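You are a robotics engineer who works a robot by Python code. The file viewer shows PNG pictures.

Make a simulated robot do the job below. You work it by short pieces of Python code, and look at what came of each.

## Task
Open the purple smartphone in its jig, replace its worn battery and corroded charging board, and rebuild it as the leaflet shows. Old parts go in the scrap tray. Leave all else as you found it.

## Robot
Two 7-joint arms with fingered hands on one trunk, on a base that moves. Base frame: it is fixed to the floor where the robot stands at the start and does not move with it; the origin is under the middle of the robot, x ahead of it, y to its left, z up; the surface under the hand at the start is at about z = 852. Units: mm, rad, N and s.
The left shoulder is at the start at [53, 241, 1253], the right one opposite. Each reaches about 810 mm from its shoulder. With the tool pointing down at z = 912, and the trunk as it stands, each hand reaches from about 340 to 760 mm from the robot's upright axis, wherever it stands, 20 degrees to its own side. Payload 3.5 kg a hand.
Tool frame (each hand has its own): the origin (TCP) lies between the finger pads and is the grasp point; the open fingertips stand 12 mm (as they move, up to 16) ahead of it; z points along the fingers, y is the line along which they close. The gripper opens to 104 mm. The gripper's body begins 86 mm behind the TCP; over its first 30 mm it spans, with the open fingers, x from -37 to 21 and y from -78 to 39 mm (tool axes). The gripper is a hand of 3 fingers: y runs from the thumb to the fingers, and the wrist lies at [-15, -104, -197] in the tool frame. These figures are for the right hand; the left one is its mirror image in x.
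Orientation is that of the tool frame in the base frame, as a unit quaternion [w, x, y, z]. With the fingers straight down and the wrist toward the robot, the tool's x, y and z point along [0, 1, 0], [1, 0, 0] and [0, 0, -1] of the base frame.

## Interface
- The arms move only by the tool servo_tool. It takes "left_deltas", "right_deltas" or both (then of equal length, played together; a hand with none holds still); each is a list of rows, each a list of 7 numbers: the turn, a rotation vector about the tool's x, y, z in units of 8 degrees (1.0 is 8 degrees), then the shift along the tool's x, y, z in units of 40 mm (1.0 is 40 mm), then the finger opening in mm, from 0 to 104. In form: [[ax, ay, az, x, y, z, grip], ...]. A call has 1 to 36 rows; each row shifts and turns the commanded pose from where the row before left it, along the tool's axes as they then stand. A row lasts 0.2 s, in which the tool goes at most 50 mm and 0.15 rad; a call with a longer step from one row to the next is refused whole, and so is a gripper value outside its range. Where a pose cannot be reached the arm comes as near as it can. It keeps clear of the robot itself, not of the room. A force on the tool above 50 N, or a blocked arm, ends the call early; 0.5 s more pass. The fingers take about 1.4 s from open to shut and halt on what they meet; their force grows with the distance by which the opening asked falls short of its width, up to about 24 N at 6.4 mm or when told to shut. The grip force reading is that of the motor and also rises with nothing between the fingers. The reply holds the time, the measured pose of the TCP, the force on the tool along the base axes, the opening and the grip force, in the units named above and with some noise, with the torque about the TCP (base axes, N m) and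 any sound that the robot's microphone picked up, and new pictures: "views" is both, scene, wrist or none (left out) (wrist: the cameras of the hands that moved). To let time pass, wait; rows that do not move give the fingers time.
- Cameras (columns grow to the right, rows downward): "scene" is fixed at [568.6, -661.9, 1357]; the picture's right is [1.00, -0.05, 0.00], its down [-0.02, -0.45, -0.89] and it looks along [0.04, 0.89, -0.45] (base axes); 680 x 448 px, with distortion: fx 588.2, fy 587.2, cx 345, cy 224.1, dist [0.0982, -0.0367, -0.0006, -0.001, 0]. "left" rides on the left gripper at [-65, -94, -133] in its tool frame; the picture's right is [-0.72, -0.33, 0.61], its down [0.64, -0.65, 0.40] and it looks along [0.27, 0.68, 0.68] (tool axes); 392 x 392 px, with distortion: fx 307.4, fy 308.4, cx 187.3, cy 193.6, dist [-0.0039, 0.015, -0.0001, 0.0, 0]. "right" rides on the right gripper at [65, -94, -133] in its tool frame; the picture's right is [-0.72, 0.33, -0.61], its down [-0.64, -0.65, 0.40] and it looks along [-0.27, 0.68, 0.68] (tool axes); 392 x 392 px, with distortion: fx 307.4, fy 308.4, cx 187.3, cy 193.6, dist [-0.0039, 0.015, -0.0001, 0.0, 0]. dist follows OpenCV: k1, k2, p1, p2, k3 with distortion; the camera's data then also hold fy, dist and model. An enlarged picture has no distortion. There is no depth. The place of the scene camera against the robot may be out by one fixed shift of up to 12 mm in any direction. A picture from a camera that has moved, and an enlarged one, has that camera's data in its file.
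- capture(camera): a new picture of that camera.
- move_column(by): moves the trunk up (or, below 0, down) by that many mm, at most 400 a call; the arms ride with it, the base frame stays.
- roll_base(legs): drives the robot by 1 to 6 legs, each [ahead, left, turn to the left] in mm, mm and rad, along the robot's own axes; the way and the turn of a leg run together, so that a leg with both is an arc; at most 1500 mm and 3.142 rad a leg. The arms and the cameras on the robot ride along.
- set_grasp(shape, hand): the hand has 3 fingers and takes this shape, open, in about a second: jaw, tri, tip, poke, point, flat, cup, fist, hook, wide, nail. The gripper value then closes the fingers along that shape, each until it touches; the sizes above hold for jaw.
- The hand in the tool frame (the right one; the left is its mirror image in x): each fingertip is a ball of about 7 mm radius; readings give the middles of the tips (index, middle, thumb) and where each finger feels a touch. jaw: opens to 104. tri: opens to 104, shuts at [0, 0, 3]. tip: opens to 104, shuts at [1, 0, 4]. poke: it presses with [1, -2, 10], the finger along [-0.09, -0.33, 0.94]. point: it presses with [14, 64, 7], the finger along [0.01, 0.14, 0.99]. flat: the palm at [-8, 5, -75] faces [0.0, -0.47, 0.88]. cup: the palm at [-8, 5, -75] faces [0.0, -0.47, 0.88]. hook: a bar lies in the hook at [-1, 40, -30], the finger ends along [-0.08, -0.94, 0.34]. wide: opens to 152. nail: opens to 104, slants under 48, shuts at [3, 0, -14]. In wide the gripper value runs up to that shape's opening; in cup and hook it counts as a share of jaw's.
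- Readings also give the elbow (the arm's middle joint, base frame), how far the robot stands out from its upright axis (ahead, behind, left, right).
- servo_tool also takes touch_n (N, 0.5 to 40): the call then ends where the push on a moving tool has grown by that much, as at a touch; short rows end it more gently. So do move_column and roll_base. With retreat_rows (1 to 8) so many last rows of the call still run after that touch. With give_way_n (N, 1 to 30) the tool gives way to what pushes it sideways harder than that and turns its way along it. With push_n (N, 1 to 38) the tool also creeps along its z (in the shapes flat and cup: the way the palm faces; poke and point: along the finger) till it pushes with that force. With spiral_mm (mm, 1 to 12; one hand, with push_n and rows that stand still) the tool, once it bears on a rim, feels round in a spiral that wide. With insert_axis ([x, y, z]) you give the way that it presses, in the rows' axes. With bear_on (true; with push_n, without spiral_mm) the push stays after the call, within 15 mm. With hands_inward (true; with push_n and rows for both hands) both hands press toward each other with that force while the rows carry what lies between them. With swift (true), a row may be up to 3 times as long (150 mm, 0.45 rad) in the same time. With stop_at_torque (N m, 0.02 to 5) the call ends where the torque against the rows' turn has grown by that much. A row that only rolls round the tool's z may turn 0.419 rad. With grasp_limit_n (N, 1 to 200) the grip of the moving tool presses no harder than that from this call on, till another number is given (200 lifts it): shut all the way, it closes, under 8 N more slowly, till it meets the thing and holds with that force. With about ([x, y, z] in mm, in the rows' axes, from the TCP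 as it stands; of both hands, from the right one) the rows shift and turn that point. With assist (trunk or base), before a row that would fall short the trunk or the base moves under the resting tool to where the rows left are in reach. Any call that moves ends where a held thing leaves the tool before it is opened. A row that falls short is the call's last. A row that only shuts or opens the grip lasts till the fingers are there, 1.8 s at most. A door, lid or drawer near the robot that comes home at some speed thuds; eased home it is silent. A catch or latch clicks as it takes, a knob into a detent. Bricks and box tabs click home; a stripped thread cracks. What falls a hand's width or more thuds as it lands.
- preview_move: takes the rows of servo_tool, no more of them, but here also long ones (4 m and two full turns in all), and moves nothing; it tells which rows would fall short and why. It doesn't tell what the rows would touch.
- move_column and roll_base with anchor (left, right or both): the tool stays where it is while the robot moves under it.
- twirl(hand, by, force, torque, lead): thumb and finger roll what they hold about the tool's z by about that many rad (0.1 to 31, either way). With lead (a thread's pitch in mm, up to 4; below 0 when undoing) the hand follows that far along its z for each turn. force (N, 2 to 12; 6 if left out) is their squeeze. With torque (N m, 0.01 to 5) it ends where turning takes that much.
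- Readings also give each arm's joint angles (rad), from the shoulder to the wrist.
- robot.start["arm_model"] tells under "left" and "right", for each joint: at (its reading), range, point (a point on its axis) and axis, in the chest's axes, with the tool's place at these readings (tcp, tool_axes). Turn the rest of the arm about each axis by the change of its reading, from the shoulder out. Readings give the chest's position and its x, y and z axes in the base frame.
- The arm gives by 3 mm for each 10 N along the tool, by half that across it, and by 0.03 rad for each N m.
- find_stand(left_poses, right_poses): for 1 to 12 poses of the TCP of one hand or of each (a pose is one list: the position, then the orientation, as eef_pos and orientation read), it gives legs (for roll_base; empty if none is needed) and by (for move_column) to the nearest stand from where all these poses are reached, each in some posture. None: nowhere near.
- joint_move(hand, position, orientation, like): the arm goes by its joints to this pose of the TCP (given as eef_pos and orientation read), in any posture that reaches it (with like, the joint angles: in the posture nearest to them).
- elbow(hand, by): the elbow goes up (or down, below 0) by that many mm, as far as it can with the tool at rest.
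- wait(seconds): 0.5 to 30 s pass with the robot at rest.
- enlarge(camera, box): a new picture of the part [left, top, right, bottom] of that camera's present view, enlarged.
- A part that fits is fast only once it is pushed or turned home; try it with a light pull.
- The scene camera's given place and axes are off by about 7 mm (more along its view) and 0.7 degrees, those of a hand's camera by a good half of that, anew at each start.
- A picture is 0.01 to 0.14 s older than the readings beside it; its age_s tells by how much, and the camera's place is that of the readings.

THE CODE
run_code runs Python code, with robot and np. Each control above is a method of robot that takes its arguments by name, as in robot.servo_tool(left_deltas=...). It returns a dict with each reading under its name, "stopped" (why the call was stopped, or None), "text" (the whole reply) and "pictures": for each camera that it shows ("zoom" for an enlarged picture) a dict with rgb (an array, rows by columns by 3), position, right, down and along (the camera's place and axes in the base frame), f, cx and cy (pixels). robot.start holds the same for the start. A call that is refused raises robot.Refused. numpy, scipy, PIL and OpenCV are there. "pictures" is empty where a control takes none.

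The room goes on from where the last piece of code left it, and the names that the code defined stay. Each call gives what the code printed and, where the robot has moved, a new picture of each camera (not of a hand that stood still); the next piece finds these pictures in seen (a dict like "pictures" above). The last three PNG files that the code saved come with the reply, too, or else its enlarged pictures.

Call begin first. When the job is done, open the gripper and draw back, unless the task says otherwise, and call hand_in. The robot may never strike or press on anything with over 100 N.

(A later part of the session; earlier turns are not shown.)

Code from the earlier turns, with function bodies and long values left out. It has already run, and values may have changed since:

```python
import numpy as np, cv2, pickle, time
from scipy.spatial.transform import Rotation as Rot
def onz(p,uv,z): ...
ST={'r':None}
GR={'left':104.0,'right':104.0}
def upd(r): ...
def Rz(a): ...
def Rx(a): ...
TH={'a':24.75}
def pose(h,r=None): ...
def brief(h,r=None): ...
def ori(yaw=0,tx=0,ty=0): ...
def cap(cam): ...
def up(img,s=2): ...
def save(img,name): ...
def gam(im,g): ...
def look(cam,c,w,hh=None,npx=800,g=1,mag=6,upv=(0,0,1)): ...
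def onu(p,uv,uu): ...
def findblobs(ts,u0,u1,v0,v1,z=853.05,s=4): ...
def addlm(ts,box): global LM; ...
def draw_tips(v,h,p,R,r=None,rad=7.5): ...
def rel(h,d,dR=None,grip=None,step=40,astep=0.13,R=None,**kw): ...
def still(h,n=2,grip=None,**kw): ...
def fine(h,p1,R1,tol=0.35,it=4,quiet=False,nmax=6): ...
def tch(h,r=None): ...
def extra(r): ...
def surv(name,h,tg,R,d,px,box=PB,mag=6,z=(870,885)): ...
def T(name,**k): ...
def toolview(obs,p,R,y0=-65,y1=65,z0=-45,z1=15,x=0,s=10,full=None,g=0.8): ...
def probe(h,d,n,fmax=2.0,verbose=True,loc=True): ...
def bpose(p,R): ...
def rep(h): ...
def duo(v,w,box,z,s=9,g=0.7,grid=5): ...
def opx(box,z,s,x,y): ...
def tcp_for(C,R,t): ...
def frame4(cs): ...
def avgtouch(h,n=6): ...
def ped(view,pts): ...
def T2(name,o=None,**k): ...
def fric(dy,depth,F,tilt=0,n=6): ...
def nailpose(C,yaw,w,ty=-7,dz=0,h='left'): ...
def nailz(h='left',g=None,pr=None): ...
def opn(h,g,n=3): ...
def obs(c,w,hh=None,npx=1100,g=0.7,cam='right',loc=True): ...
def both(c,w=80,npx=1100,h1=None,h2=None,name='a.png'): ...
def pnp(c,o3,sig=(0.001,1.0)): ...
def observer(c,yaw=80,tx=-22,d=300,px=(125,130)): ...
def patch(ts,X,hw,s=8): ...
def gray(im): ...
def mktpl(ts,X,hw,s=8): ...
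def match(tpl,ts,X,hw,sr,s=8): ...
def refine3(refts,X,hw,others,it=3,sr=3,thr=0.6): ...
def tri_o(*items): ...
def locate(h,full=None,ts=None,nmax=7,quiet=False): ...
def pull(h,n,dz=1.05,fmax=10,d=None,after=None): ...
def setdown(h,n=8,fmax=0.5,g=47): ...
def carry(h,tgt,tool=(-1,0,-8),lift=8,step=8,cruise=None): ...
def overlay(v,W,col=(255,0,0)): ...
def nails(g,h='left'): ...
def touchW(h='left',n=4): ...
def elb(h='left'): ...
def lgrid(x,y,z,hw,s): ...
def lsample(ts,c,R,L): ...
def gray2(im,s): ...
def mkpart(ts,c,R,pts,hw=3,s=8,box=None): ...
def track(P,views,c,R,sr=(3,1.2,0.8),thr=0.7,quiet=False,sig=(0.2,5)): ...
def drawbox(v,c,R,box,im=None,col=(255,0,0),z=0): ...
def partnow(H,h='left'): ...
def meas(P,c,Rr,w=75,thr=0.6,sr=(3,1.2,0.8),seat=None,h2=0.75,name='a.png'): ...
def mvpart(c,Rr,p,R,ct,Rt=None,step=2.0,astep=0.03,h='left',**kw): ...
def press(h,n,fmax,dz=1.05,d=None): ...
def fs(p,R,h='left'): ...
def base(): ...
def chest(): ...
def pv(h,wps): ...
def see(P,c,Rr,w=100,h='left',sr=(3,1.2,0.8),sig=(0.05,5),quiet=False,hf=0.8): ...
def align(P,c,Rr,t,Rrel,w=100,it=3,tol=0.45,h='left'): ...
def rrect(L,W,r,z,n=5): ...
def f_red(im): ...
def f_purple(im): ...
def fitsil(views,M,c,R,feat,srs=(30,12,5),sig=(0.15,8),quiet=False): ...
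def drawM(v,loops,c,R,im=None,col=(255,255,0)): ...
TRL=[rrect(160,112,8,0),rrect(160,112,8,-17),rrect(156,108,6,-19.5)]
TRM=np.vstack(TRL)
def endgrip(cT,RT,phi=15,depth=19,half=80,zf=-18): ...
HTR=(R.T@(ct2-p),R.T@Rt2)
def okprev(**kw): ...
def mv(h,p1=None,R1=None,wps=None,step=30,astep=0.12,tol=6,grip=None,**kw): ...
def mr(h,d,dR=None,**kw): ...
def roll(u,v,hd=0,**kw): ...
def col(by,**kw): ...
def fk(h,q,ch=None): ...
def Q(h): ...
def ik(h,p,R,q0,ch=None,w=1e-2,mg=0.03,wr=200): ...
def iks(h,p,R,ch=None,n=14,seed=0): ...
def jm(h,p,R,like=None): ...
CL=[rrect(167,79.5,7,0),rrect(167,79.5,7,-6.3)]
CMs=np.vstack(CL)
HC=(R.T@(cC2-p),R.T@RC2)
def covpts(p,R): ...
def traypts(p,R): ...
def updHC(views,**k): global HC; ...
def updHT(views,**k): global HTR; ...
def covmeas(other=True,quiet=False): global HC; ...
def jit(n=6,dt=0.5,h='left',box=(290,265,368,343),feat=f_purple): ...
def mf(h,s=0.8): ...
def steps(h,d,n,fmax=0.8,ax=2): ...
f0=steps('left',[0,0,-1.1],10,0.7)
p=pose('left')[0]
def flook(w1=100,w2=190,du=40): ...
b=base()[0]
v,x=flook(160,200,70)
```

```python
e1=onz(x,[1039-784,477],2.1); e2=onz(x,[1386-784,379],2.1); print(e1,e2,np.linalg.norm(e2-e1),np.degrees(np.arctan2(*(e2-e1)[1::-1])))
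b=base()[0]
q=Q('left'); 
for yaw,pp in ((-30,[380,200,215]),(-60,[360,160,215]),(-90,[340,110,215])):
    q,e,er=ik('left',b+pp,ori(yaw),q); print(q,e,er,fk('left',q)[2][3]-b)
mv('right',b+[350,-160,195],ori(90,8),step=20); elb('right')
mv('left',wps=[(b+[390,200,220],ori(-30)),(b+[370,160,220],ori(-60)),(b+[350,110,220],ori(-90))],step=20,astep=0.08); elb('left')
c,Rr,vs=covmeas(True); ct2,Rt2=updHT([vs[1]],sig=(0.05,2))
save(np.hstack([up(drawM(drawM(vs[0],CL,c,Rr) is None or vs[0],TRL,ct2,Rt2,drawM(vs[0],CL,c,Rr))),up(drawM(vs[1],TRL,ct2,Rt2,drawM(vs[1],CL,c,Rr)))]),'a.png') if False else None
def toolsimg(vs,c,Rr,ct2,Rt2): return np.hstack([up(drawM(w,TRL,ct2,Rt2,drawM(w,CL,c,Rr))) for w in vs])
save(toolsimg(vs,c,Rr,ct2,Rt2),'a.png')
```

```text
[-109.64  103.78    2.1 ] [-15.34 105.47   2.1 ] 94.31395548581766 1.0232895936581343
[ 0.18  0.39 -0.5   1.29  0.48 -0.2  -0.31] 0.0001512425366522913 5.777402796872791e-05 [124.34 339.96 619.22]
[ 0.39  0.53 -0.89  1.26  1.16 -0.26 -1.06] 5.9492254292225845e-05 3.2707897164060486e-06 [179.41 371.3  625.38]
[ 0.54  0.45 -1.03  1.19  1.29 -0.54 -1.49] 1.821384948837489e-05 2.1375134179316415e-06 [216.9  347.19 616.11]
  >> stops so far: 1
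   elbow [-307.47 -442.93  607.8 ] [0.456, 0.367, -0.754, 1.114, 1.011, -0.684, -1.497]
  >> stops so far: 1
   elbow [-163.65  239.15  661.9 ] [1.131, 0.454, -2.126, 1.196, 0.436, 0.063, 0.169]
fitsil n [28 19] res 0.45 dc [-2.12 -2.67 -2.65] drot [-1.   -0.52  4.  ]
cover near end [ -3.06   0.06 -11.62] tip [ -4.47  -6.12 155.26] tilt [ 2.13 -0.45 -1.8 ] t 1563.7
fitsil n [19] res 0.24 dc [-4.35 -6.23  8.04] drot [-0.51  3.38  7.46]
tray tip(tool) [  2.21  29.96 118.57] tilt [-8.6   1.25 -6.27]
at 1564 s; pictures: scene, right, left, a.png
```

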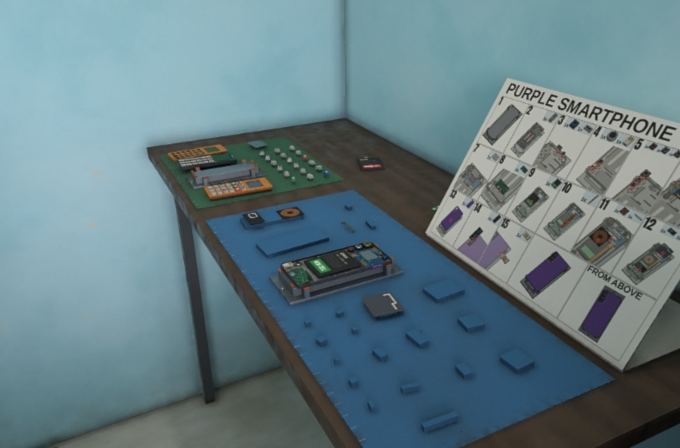

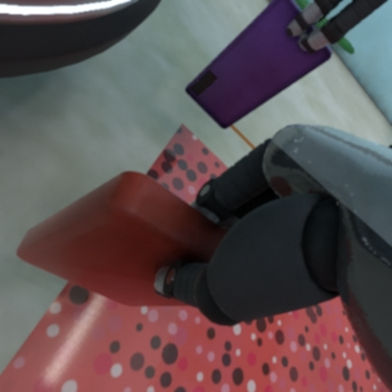

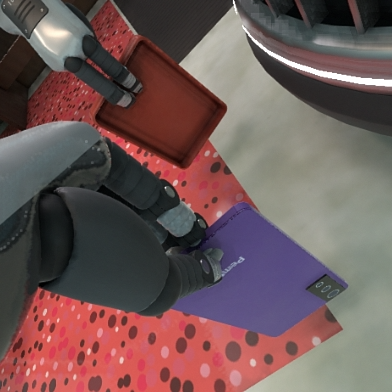

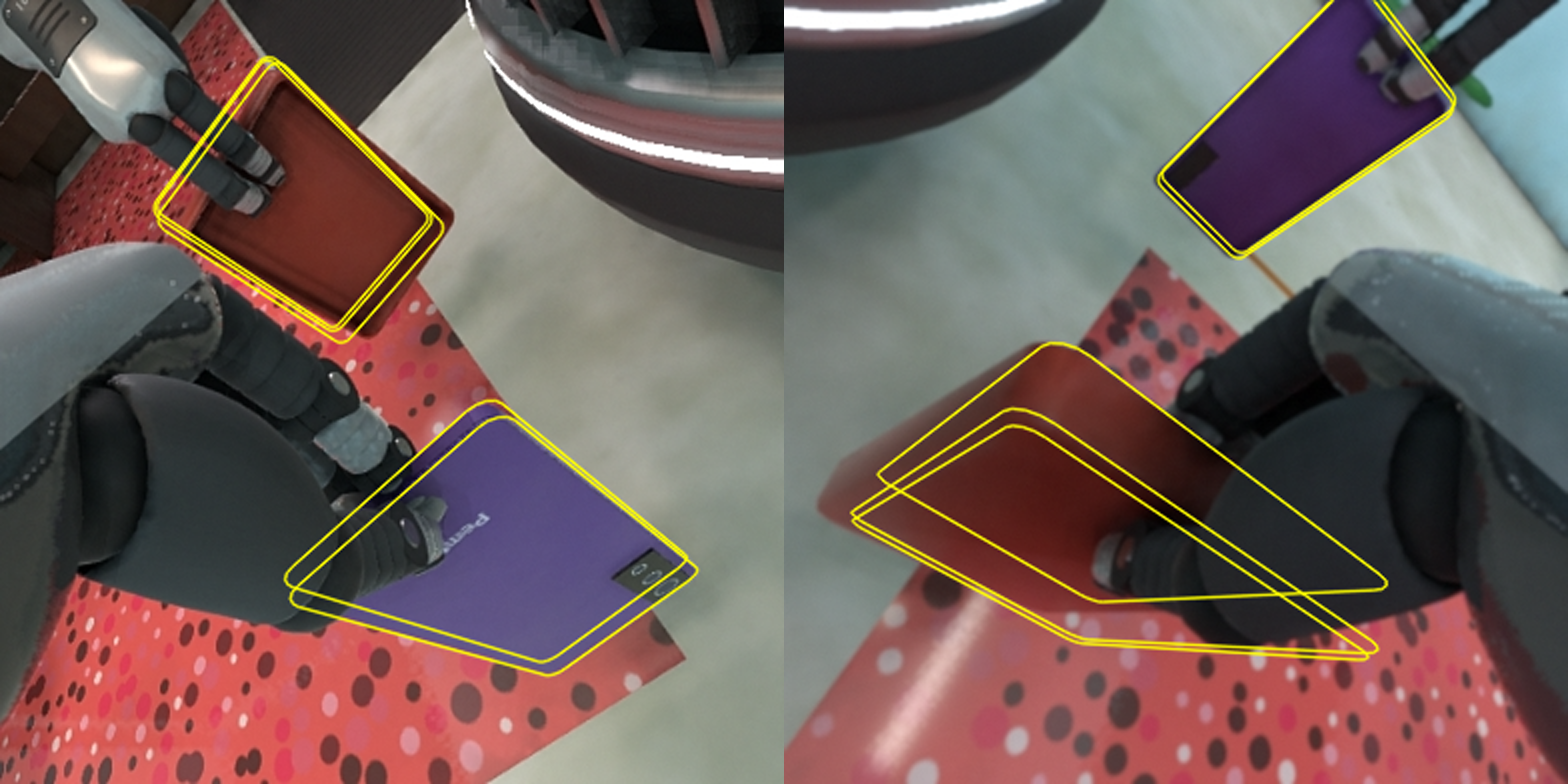

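```python
p,R=pose('right'); print(ST['r'].get('right_touch'),ST['r']['right_fingertips'],ST['r']['right_finger_force'])
v=look('left',p+[0,10,-45],230,230,784,g=0.6); 
save(np.hstack([v['rgb'],up(gam(cap('right')['rgb'],0.6))]),'a.png')
```

```text
[[5.0, 0.9, 3.6], [-10.3, 4.0, 5.4], [-1.7, -2.1, 1.1]] [[5.9, 5.7, 3.1], [-10.0, 7.9, 5.2], [-2.0, -6.9, 2.7]] 23.8
at 1564 s; pictures: a.png
```

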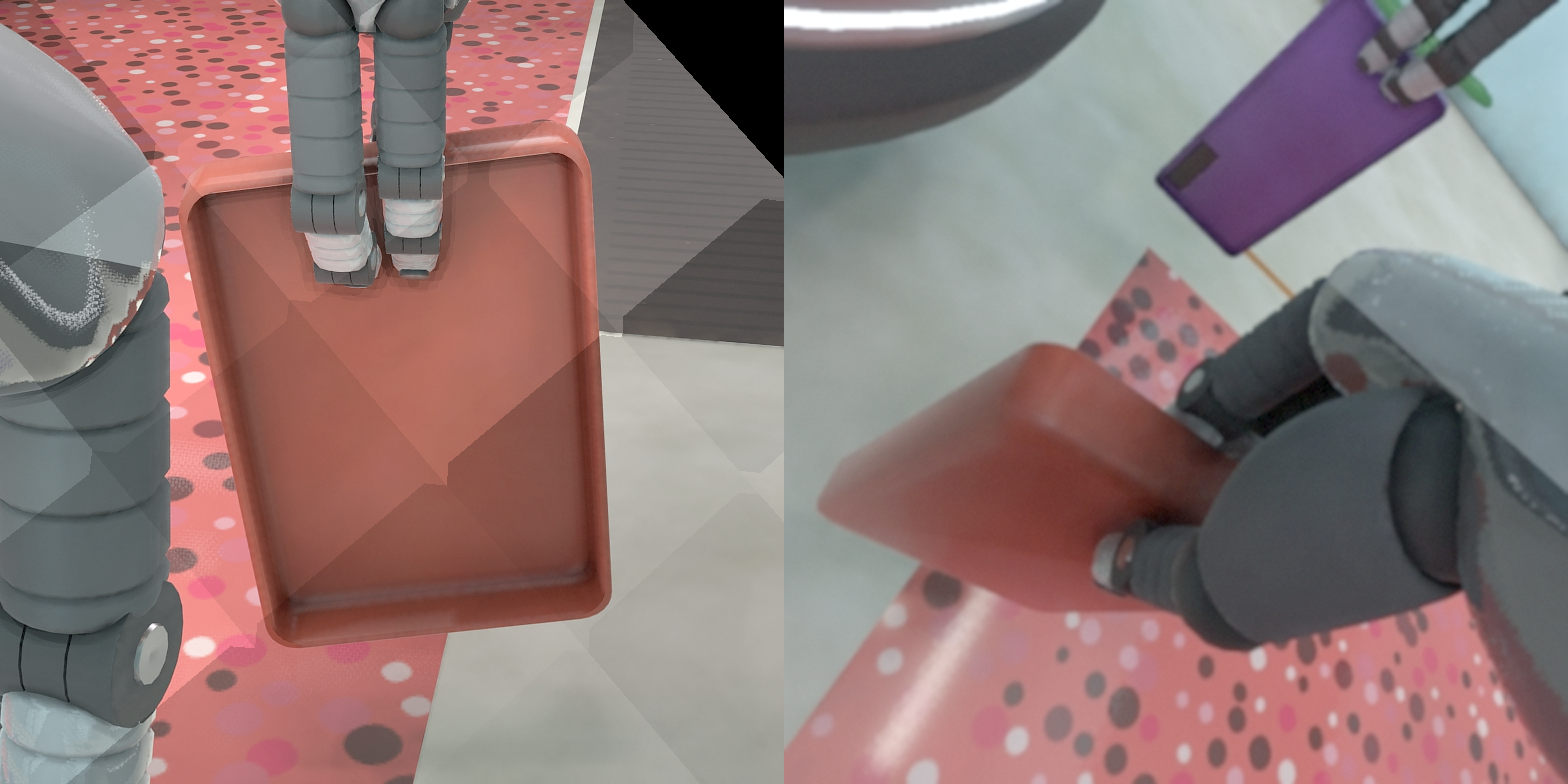

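```python
FC=(e1+e2)/2; hd=91.0
b=base()[0]; r=roll(b[0],b[1],hd)
tgt=FC-Rz(hd)@np.array([322,-15,0]); print(tgt)
r=roll(base()[0][0],tgt[1]-15,hd); r=roll(tgt[0],tgt[1],hd)
TH0=TH['a']; TH['a']=TH0+hd; FCr=Rz(-hd)@FC; print(TH,base(),FCr-base()[0]); brief('left'); brief('right')
a=cap('left'); bb=cap('right')
save(np.hstack([up(gam(a['rgb'],.7)),up(gam(bb['rgb'],.7))]),'a.png')
```

```text
>> stops so far: 1
base (array([-506.89, -112.29,    0.  ]), np.float64(91.3301788369132)) None
[ -71.86 -217.59    2.1 ]
  >> stops so far: 1
base (array([-508.98, -228.47,    0.  ]), np.float64(90.2988548056777)) None
  >> stops so far: 1
base (array([ -70.35, -215.35,    0.  ]), np.float64(91.15829149837396)) None
{'a': 115.35} (array([-214.09,   74.1 ,    0.  ]), np.float64(0.15829149837396983)) [319.79 -13.45   2.1 ]
left p [129.65 193.31 218.5 ] F [ 0.22  0.23 -0.6 ] gap 0.0 gf 18.1 t 1572.9
right p [131.29 -78.13 195.1 ] F [-0.34 -0.95 -0.4 ] gap 0.0 gf 23.4 t 1572.9
at 1573 s; pictures: scene, right, left, a.png
```

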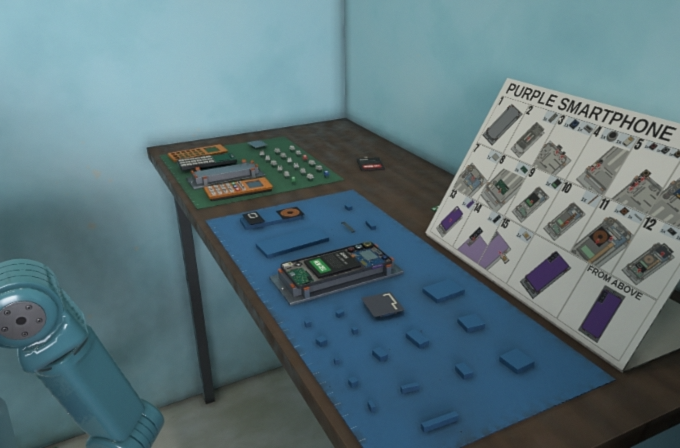

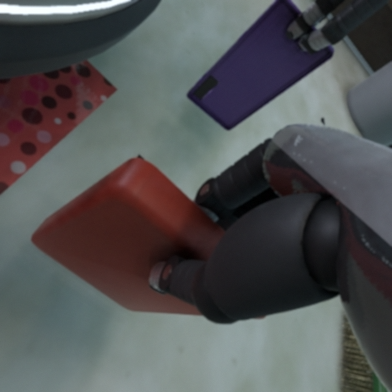

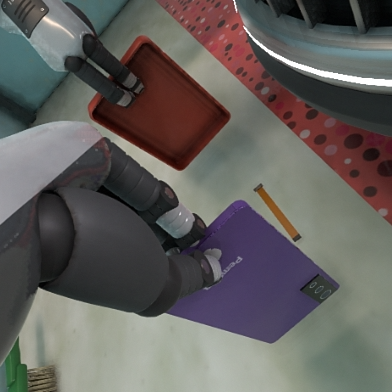

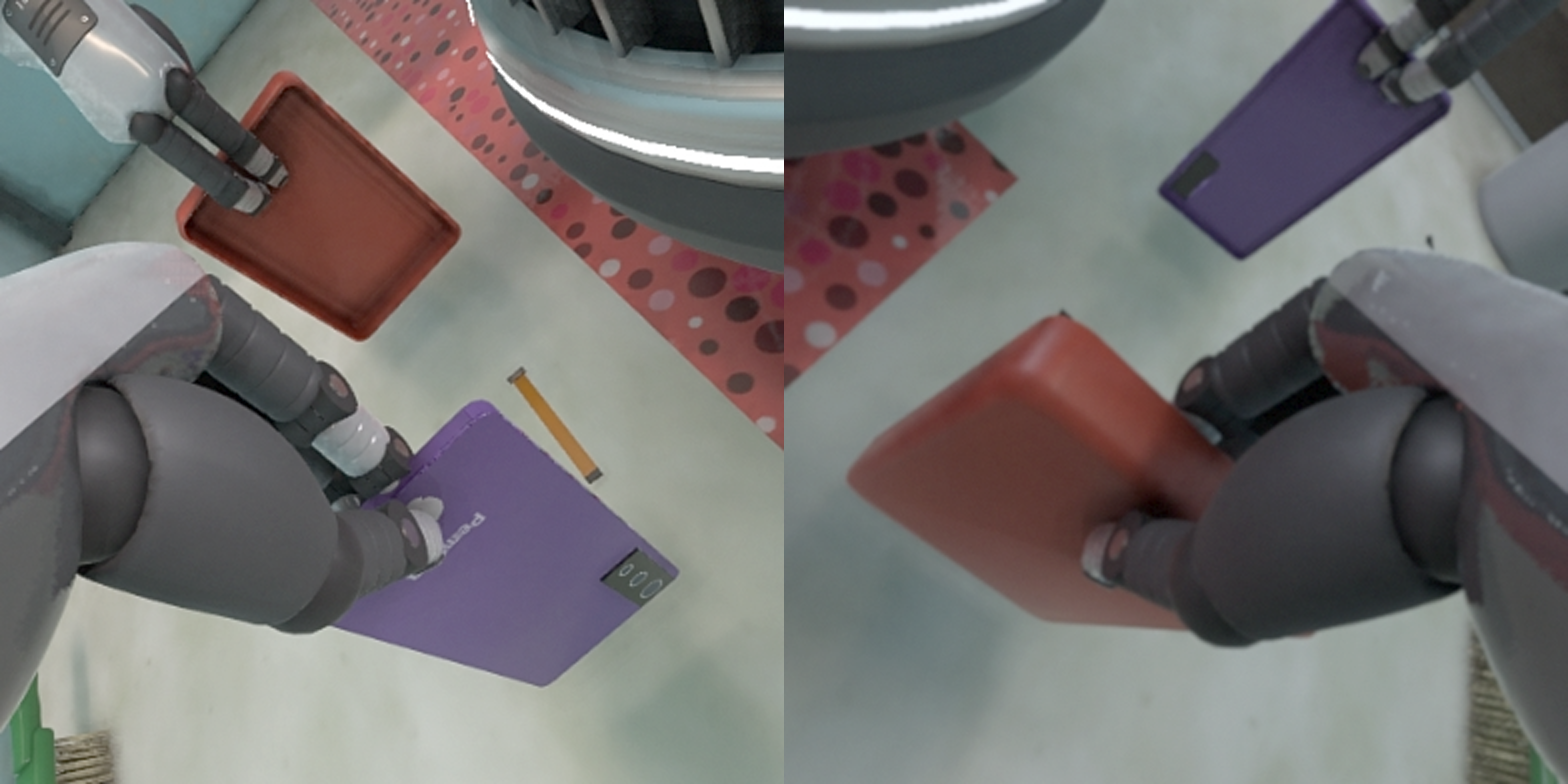

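```python
def tools(quiet=True):
    global HC,HTR
    a=cap('left'); bb=cap('right'); vs=[a,bb]
    p,R=pose('left'); c,Rr,n=fitsil(vs,CMs,p+R@HC[0],R@HC[1],f_purple,sig=(0.2,5),quiet=quiet); HC=(R.T@(c-p),R.T@Rr)
    p,R=pose('right'); c2,R2,n=fitsil(vs,TRM,p+R@HTR[0],R@HTR[1],f_red,sig=(0.2,8),quiet=quiet); HTR=(R.T@(c2-p),R.T@R2)
    print('t',ST['r']['time_s'],'cover near',HC[0]-HC[1]@[83.5,0,0],'tip',HC[0]+HC[1]@[83.5,0,0],'rot',np.degrees(Rot.from_matrix(HC[1]@np.array([[0,-1,0],[0,0,-1],[1,0,0.]]).T).as_rotvec()),'| tray near',HTR[0]-HTR[1]@[80,0,0],'tip',HTR[0]+HTR[1]@[80,0,0],'rot',np.degrees(Rot.from_matrix(HTR[1]@np.array([[0,1,0],[0,0,1],[1,0,0.]]).T).as_rotvec()))
    return vs,c,Rr,c2,R2
HTR=(np.array([0,23,50.]),Rx(-6)@np.array([[0,1,0],[0,0,1],[1,0,0.]]).T)
T_=tools(False); T_=tools(False)
for i in range(5):
    upd(robot.wait(seconds=1)); T_=tools()
save(toolsimg(*T_),'a.png')
```

```text
fitsil n [28 19] res 0.38 dc [ 5.5   0.55 -0.41] drot [ 0.11 -2.03  3.3 ]
fitsil n [11  4] res 0.06 dc [ -5.69 -14.07 -22.51] drot [ 42.52  23.93 -11.87]
t 1572.9 cover near [ -0.34  -0.29 -11.2 ] tip [  3.82  -6.86 155.62] rot [ 2.19  1.53 -5.14] | tray near [ 30.93 -40.24 129.1 ] tip [-19.55  64.77  19.45] rot [-103.63  -84.89  -13.66]
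fitsil n [26 19] res 0.25 dc [-0.62 -0.15 -0.91] drot [-0.07  0.08  1.  ]
fitsil n [16  7] res 0.2 dc [-13.71   4.11   9.33] drot [ 0.8  11.98 -9.23]
t 1572.9 cover near [ -0.79  -0.21 -10.3 ] tip [  3.04  -6.64 156.54] rot [ 2.14  1.43 -6.14] | tray near [ 62.99 -32.27 112.04] tip [-24.19  62.3   16.88] rot [-96.3  -82.05   2.5 ]
t 1573.9 cover near [-0.23  6.04  6.57] tip [ -0.7   -4.22 173.25] rot [  3.52   0.41 -18.64] | tray near [ 63.27 -32.77 112.93] tip [-24.52  61.44  17.96] rot [-96.35 -81.86   2.93]
t 1574.9 cover near [-1.2   6.    8.98] tip [ -5.19  -4.53 175.6 ] rot [  3.78  -0.88 -15.15] | tray near [ 63.13 -32.81 112.95] tip [-24.56  61.46  17.96] rot [-96.33 -81.91   2.85]
t 1575.9 cover near [  1.02  -0.7  -10.84] tip [ -0.04  -8.48 155.97] rot [ 2.65 -0.49  5.4 ] | tray near [ 62.92 -32.02 111.8 ] tip [-24.08  62.59  16.5 ] rot [-96.33 -82.11   2.4 ]
t 1576.9 cover near [  0.39  -0.83 -11.16] tip [  8.02  -6.93 155.55] rot [ 1.97  2.72 -5.38] | tray near [ 63.16 -32.9  112.8 ] tip [-24.6   61.42  17.93] rot [-96.35 -81.8    2.9 ]
t 1577.9 cover near [ 1.54  2.19 -4.43] tip [  8.5   -4.36 162.3 ] rot [  2.01   2.6  -11.12] | tray near [ 60.29 -33.53 117.23] tip [-27.28  58.08  19.57] rot [-96.32 -83.77   2.95]
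at 1578 s; pictures: scene, a.png
```

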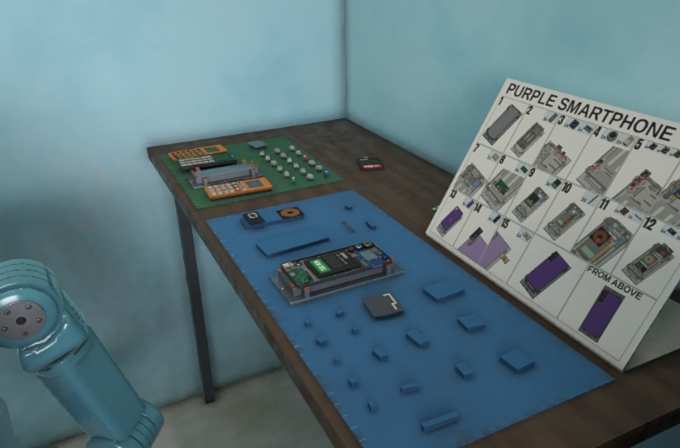

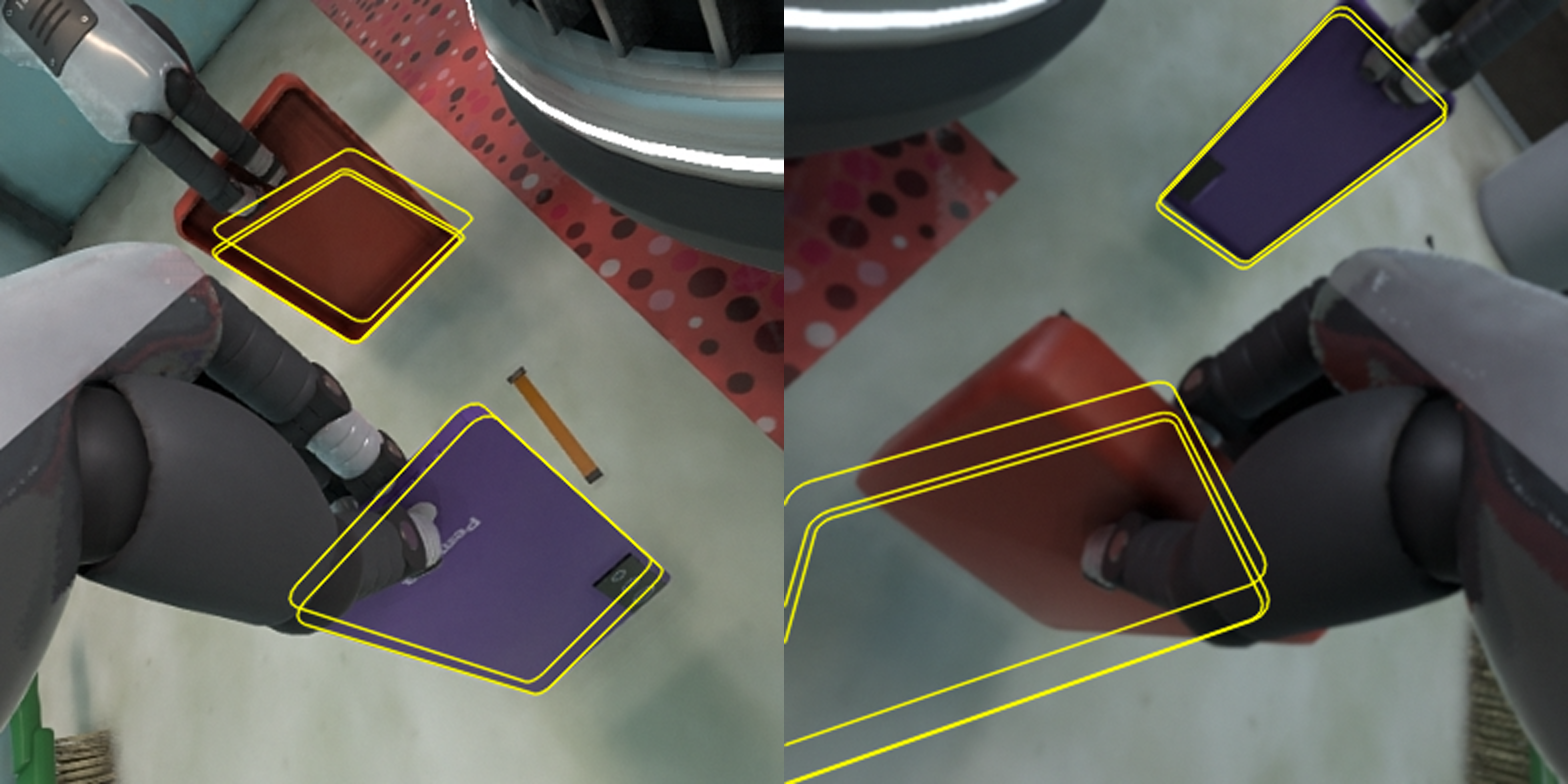

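```python
MT_=np.array([[0,1,0],[0,0,1],[1,0,0.]]); MC_=np.array([[0,-1,0],[0,0,-1],[1,0,0.]])
still('left',3,grip=0,grasp_limit_n=11); still('right',3,grip=0,grasp_limit_n=15); brief('left'); brief('right')
def reset_tools():
    global HC,HTR
    HC=(np.array([0,-4,72.]),Rx(2)@MC_); HTR=(np.array([0,23,48.]),Rx(-6)@MT_)
for i in range(6):
    upd(robot.wait(seconds=0.7)); reset_tools(); T_=tools()
save(toolsimg(*T_),'a.png')
```

```text
left p [129.74 193.26 218.6 ] F [-0.19 -0.21 -0.2 ] gap 0.0 gf 11.2 t 1580.0
right p [131.29 -78.13 195.1 ] F [-0.11  0.04 -0.37] gap 0.0 gf 15.1 t 1580.0
t 1580.7 cover near [  0.81  -0.5  -10.77] tip [  6.34  -5.97 156.05] rot [ 1.83  1.95 -2.86] | tray near [ -4.94  12.95 -30.18] tip [  5.22  39.65 127.25] rot [-9.52  3.89  2.78]
t 1581.4 cover near [  0.72  -0.43 -10.73] tip [  6.6   -6.03 156.07] rot [ 1.87  2.06 -2.83] | tray near [ -5.1   12.84 -29.97] tip [  5.92  39.28 127.45] rot [-9.41  4.21  2.91]
t 1582.1 cover near [  0.7   -0.51 -10.84] tip [  6.62  -6.02 155.96] rot [ 1.84  2.08 -2.75] | tray near [ -5.13  12.7  -29.97] tip [  5.89  39.23 127.43] rot [-9.44  4.23  3.13]
t 1582.8 cover near [  0.67  -0.5  -10.88] tip [  6.68  -6.08 155.91] rot [ 1.87  2.11 -2.77] | tray near [ -5.05  12.79 -29.96] tip [  5.97  39.19 127.46] rot [-9.4   4.21  2.87]
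t 1583.5 cover near [  0.72  -0.63 -10.81] tip [  6.58  -6.07 156.  ] rot [ 1.82  2.06 -2.89] | tray near [ -5.04  12.87 -30.09] tip [  5.85  39.39 127.32] rot [-9.45  4.15  2.75]
t 1584.2 cover near [  0.74  -0.56 -10.73] tip [  6.64  -6.08 156.07] rot [ 1.85  2.07 -2.85] | tray near [ -4.02  12.87 -29.97] tip [  7.63  38.6  127.52] rot [-9.25  4.22  0.41]
at 1584 s; pictures: scene, a.png
```

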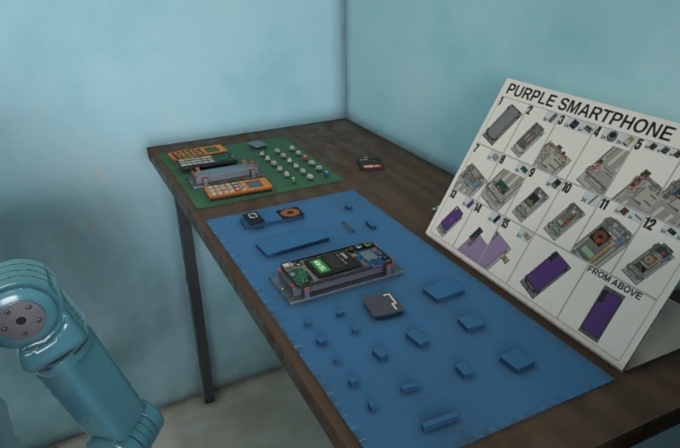

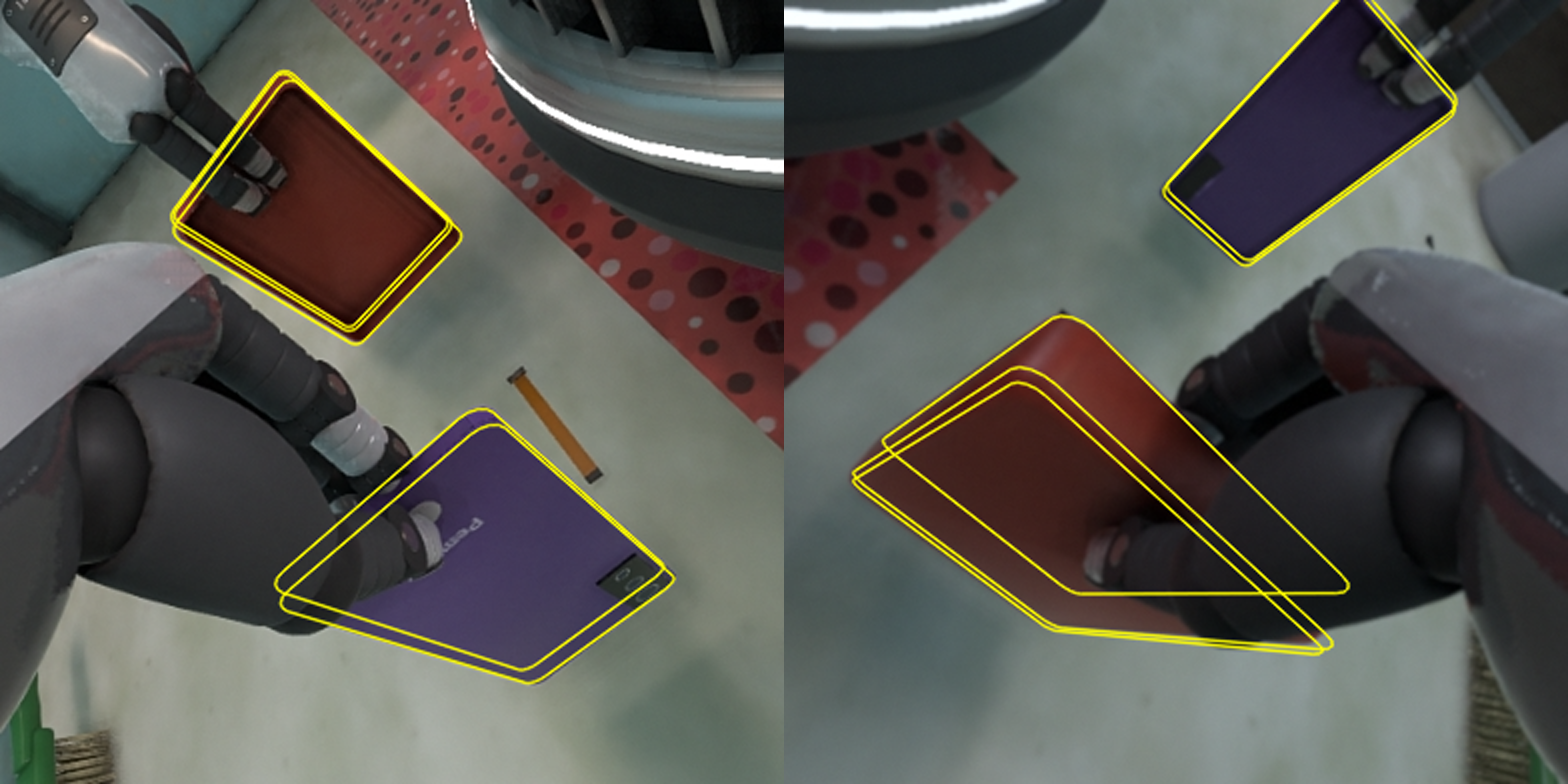

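```python
a=T_[0][0]; vf=look('left',onz(a,[278,213],1),130,130,784,g=0.7)
def flexfloor(v,z=0.4):
    f=v['rgb'].astype(float); m=((f[...,0]>1.18*f[...,1])&(f[...,1]>1.25*f[...,2])).astype(np.uint8); m=cv2.morphologyEx(m,cv2.MORPH_OPEN,np.ones((3,3)))
    n,lab,st,_=cv2.connectedComponentsWithStats(m); k=1+np.argmax(st[1:,4]); yy,xx=np.where(lab==k); X=onz(v,np.c_[xx,yy][::3],z)[:,:2]
    (cx,cy),(w,h),an=cv2.minAreaRect(X.astype(np.float32)); 
    if w<h: w,h,an=h,w,an+90
    print('flex ribbon centre',np.round([cx,cy],1),'len %.1f w %.1f ang %.1f'%(w,h,an%180)); return np.array([cx,cy,0]),an%180
Fc,Fa=flexfloor(vf); print(Fc-base()[0])
def frm(x,z): x=np.array(x,float); z=np.array(z,float); return np.c_[x,np.cross(z,x),z]
def covpose(lip,th,yaw=0):
    t=np.radians(th); Rp=Rz(yaw)@frm([0,-np.sin(t),-np.cos(t)],[0,np.cos(t),-np.sin(t)]); R=Rp@HC[1].T; return np.array(lip,float)-R@(HC[0]+HC[1]@[83.5,0,-6.3]),R
def traypose(lip,th,yaw=0):
    t=np.radians(th); Rp=Rz(yaw)@frm([0,np.sin(t),-np.cos(t)],[0,np.cos(t),np.sin(t)]); R=Rp@HTR[1].T; return np.array(lip,float)-R@(HTR[0]+HTR[1]@[80,0,0]),R
for h,(p,R) in (('left',covpose(Fc+[0,50,0],6)),('right',traypose(Fc+[0,-40,0],0))):
    q,e,er=ik(h,p,R,Q(h)); print(h,p,q,e,er)
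pl,Rl=covpose(Fc+[0,58,9],6,Fa-90); pr,Rr_=traypose(Fc+[0,-58,9],0,Fa-90)
mv('left',pl+[0,0,15],Rl,step=15,astep=0.05); mv('right',pr+[0,0,15],Rr_,step=15,astep=0.05); mv('left',pl,Rl,step=8); mv('right',pr,Rr_,step=8)
upd(robot.wait(seconds=0.5)); T_=tools(); elb('left'); elb('right')
def edges(T_):
    _,c,Rr,c2,R2=T_; print(' cover lip',c+Rr@[83.5,-32,-6.3],c+Rr@[83.5,32,-6.3],'V %.1f'%np.degrees(-Rr[1,0]),'| tray rim',c2+R2@[80,-45,0],c2+R2@[80,45,0],'V %.1f'%np.degrees(R2[1,0]))
edges(T_); save(toolsimg(*T_),'a.png')
```

```text
flex ribbon centre [104.6  59.2] len 89.7 w 10.0 ang 90.3
[318.65 -14.92   0.  ]
left [103.39 130.93 154.9 ] [ 0.83 -0.03 -2.28  0.2   0.38  0.64  0.41] 3.349586206414604 0.6373030278526497
right [102.78   1.62 132.28] [ 0.6   0.04 -1.03  0.5   1.4  -0.3  -1.86] 6.57558200224952e-05 7.33650060619517e-06
  >> stops so far: 1
  >> stops so far: 1
  >> stops so far: 1
  >> stops so far: 1
t 1590.2 cover near [-0.08 -1.43 -7.81] tip [ -2.02  -9.76 158.97] rot [ 2.87 -0.63 -1.42] | tray near [ -1.21  15.3  -30.54] tip [  2.8   42.85 127.01] rot [-9.9   1.54  1.09]
   elbow [ 76.43 321.09 613.1 ] [0.911, 0.084, -2.243, 0.459, 0.41, 0.541, 0.323]
   elbow [  -2.44 -174.01  593.  ] [0.503, 0.11, -0.817, 0.695, 1.066, -0.405, -1.724]
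 cover lip [130.07 118.44   6.27] [ 66.15 120.26   8.78] V 5.2 | tray rim [155.55   5.42  11.25] [65.66  5.82  6.78] V 0.5
at 1590 s; pictures: scene, right, left, a.png
```

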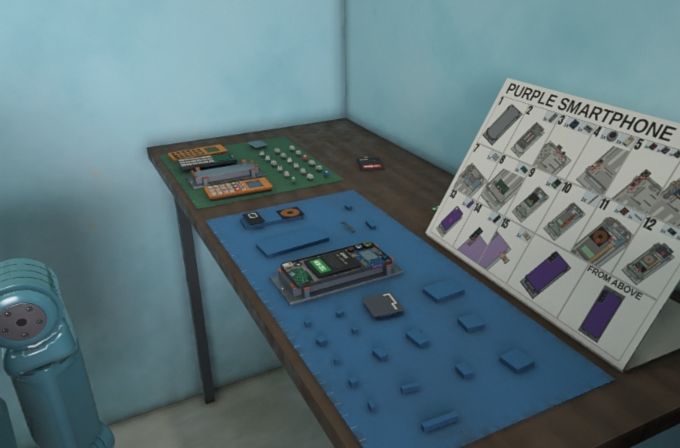

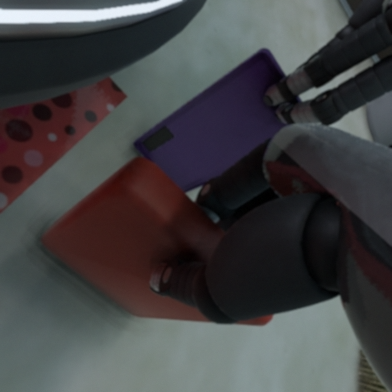

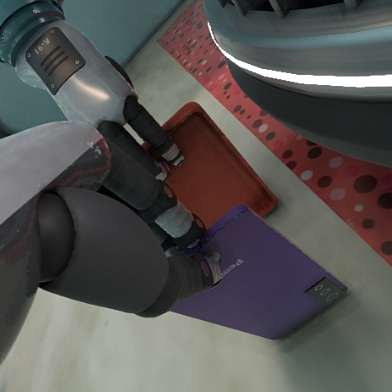

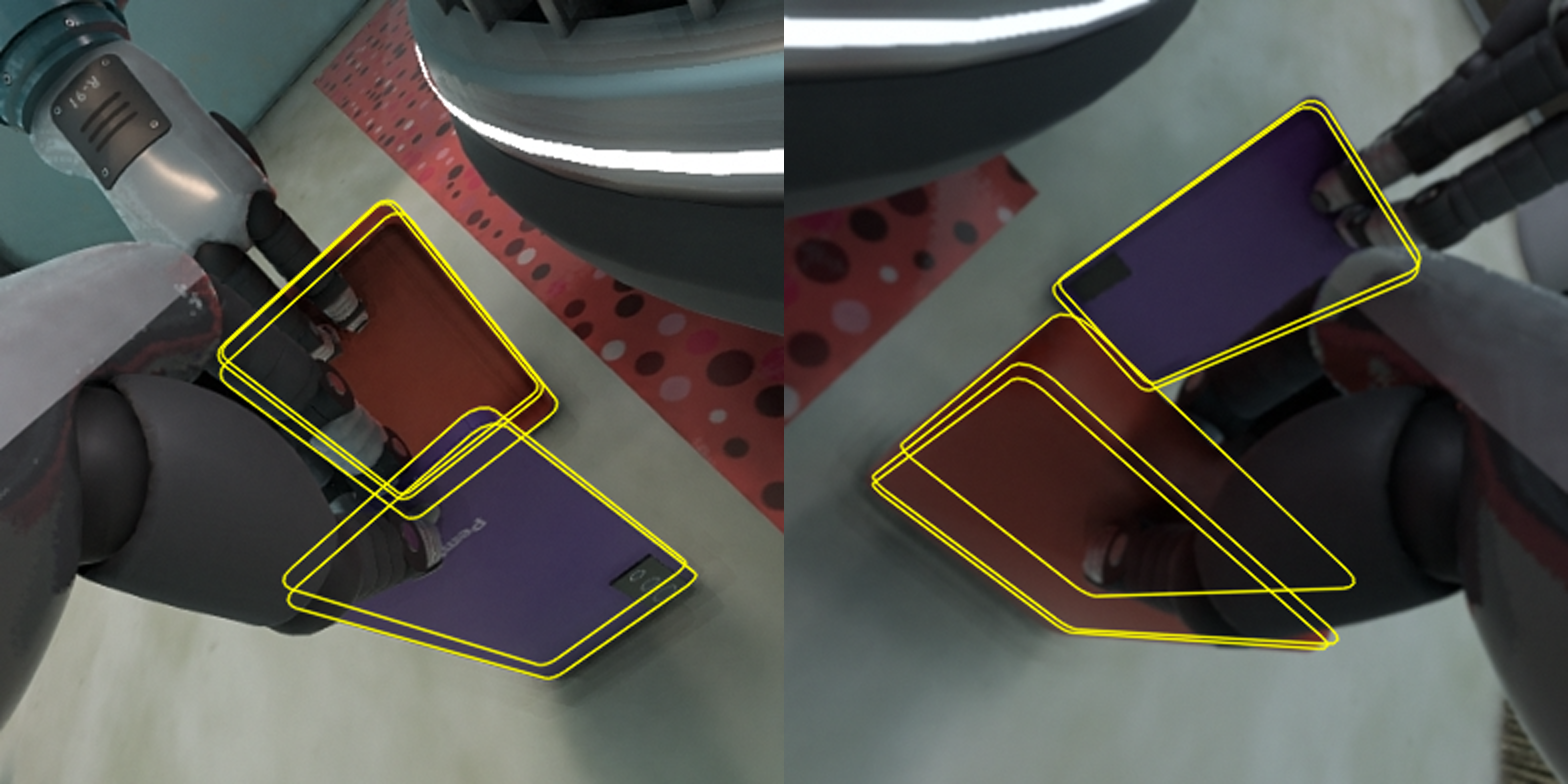

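```python
def two(dl,dr,Rl=None,Rr=None,step=10,astep=0.05,check=True,tail=0,**kw):
    (p,R),(p2,R2)=pose('left'),pose('right'); Rl=R if Rl is None else Rl; Rr=R2 if Rr is None else Rr
    n=int(max(1,np.ceil(max(np.linalg.norm(dl),np.linalg.norm(dr))/step),np.ceil(max(Rot.from_matrix(Rl@R.T).magnitude(),Rot.from_matrix(Rr@R2.T).magnitude())/astep)))
    def rows(d,Ra,Rb,g):
        rv=Rot.from_matrix(Ra.T@Rb).as_rotvec()/n; dR=Rot.from_rotvec(rv).as_matrix(); o=[]; Rc=Ra.copy()
        for i in range(n): o.append([float(x) for x in list(rv/np.radians(8))+list(Rc.T@np.array(d,float)/n/40)+[g]]); Rc=Rc@dR
        return o+[[0,0,0,0,0,0,g]]*tail
    L,Rw=rows(dl,R,Rl,GR['left']),rows(dr,R2,Rr,GR['right'])
    if check: okprev(left_deltas=L,right_deltas=Rw)
    r=upd(robot.servo_tool(left_deltas=L,right_deltas=Rw,views='none',**kw))
    if r['stopped']: print('STOPPED',r['stopped'])
    return r
def extra(r):
    import re
    ls=[l for l in r['text'].split('\n') if not re.match(r'^(stops so far|time_s|(left|right)_(eef_pos|orientation|ft_force|moment|finger_gap|finger_force|shape|fingertips|joint angles|elbow|mean force|touch)|trunk travel|robot x|stands out|chest )',l)]
    if ls: print('  >>',' | '.join(ls))
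for du,dv in ((305,0),(305,15),(300,10),(310,25)):
    F_=base()[0]+[du,dv,0]; print(du,dv,end=': ')
    for h,(p,R) in (('left',covpose(F_+[0,42,-2],6)),('right',traypose(F_+[0,-42,-2],0))):
        q,e,er=ik(h,p,R,Q(h)); print(h,'j4 %.2f e %.1f'%(q[3],e),end=' ')
    print()
two([35,45,45],[35,-40,45]); b=base()[0]
roll(Fc[0]-305,Fc[1]-15,0)
upd(robot.wait(seconds=0.5)); T_=tools(); vf=look('left',Fc,130,130,784,g=0.7); Fc,Fa=flexfloor(vf); print(Fc-base()[0])
save(np.hstack([toolsimg(*T_)[:,:784],vf['rgb']]),'a.png')
```

```text
305 0: left j4 0.36 e 0.0 right j4 0.42 e 0.0 
305 15: left j4 0.40 e 0.0 right j4 0.29 e 0.0 
300 10: left j4 0.42 e 0.0 right j4 0.39 e 0.0 
310 25: left j4 0.37 e 0.0 right j4 0.20 e 2.4 
base (array([-202.81,   48.17,    0.  ]), np.float64(-0.013595840165280038)) None
t 1593.8 cover near [  1.4    0.79 -11.87] tip [  1.26  -7.92 154.91] rot [ 2.99 -0.01 -1.44] | tray near [ -3.94  12.6  -33.45] tip [  0.22  39.57 124.2 ] rot [-9.69  1.58  0.97]
flex ribbon centre [104.8  57.4] len 90.2 w 10.0 ang 90.2
[307.59   9.4    0.  ]
at 1594 s; pictures: scene, right, left, a.png
```

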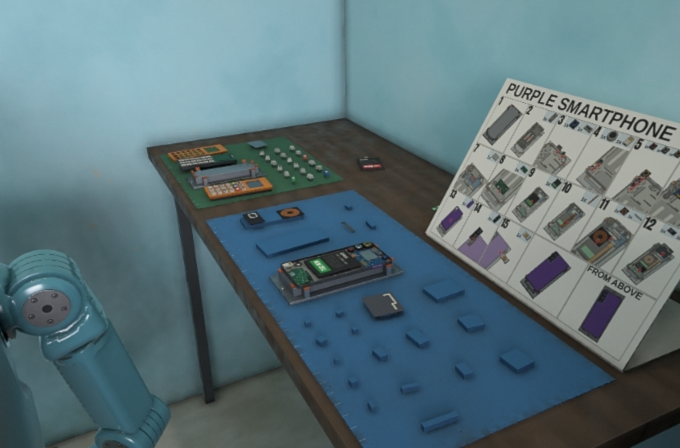

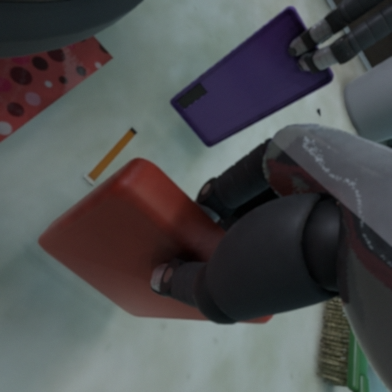

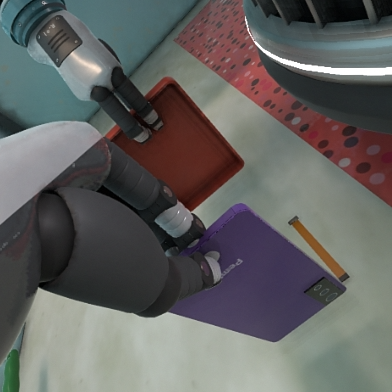

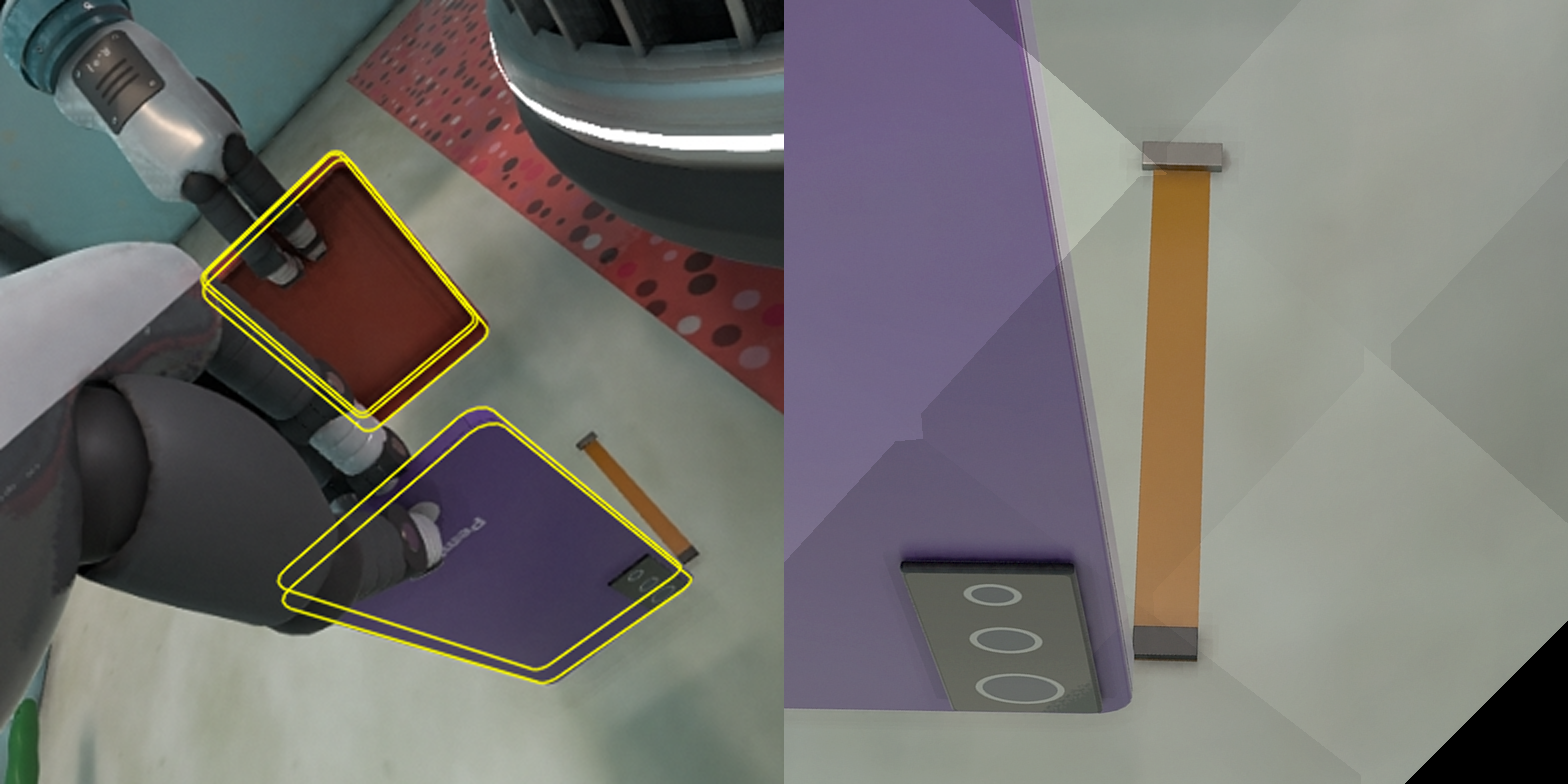

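```python
O=Fc+[5,0,0]
pl,Rl=covpose(O+[0,60,12],6); pr,Rr_=traypose(O+[0,-60,12],0)
two(pl-pose('left')[0],pr-pose('right')[0],Rl,Rr_,step=10); upd(robot.wait(seconds=0.5)); T_=tools(); edges(T_)
pl,Rl=covpose(O+[0,60,7],6); pr,Rr_=traypose(O+[0,-60,7],0)
two(pl-pose('left')[0],pr-pose('right')[0],Rl,Rr_,step=4); upd(robot.wait(seconds=0.5)); T_=tools(); edges(T_)
f0L=steps('left',[0,0,-1.1],12,0.9); f0R=steps('right',[0,0,-1.1],12,0.9)
T_=tools(); edges(T_); save(toolsimg(*T_),'a.png')
```

```text
t 1596.8 cover near [ 0.97 -0.01 -8.88] tip [ -2.26  -9.28 157.83] rot [ 3.22 -1.02 -3.35] | tray near [ -2.35  14.26 -29.74] tip [  3.62  39.62 128.12] rot [-9.13  2.13 -0.27]
 cover lip [138.83 120.13   8.39] [ 74.87 118.18   9.83] V 5.8 | tray rim [152.44  -0.88   9.81] [62.46 -2.64 10.66] V -0.4
t 1598.0 cover near [-8.36  5.4   9.68] tip [ -1.26   5.68 176.53] rot [ -0.71   2.36 -28.82] | tray near [ -2.7   16.09 -31.28] tip [  4.88  41.78 126.46] rot [-9.26  2.67 -0.74]
 cover lip [142.76 112.34  -9.2 ] [85.01 84.79 -8.03] V 9.5 | tray rim [153.58  -1.73   7.78] [63.58 -2.55  8.53] V -0.1
[110.05 138.85 162.9 ] [ 0.15 -0.51 -0.24]
[109.08 138.21 162.5 ] [ 0.13 -0.27 -0.15]
[110.53 139.4  161.9 ] [ 0.03 -0.25 -0.43]
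[109.62 137.95 160.2 ] [-0.3  -0.08  0.09]
[107.34 139.69 158.7 ] [ 0.4  -0.22  0.21]
[109.82 139.07 158.3 ] [-0.18 -0.39  0.09]
[109.81 139.52 156.7 ] [0.84 0.47 2.89]
[108.46 -20.51 136.6 ] [-0.25  0.19 -0.17]
[108.61 -21.36 136.6 ] [ 0.02  0.08 -0.13]
[107.97 -20.61 135.4 ] [ 0.15  0.12 -0.27]
[108.18 -22.04 134.5 ] [ 0.09 -0.11 -0.27]
[108.49 -21.85 132.7 ] [-0.79  0.3   1.91]
t 1612.7 cover near [-6.76  3.99 13.55] tip [  4.69   9.88 180.06] rot [ -3.04   3.28 -31.19] | tray near [ -4.02  14.73 -30.91] tip [  5.65  40.4  126.72] rot [-9.27  3.39 -1.1 ]
 cover lip [148.39 109.76 -18.38] [ 91.86  79.79 -17.06] V 11.5 | tray rim [152.96  -1.86   0.02] [62.99 -3.15  1.96] V -0.1
at 1613 s; pictures: scene, right, left, a.png
```

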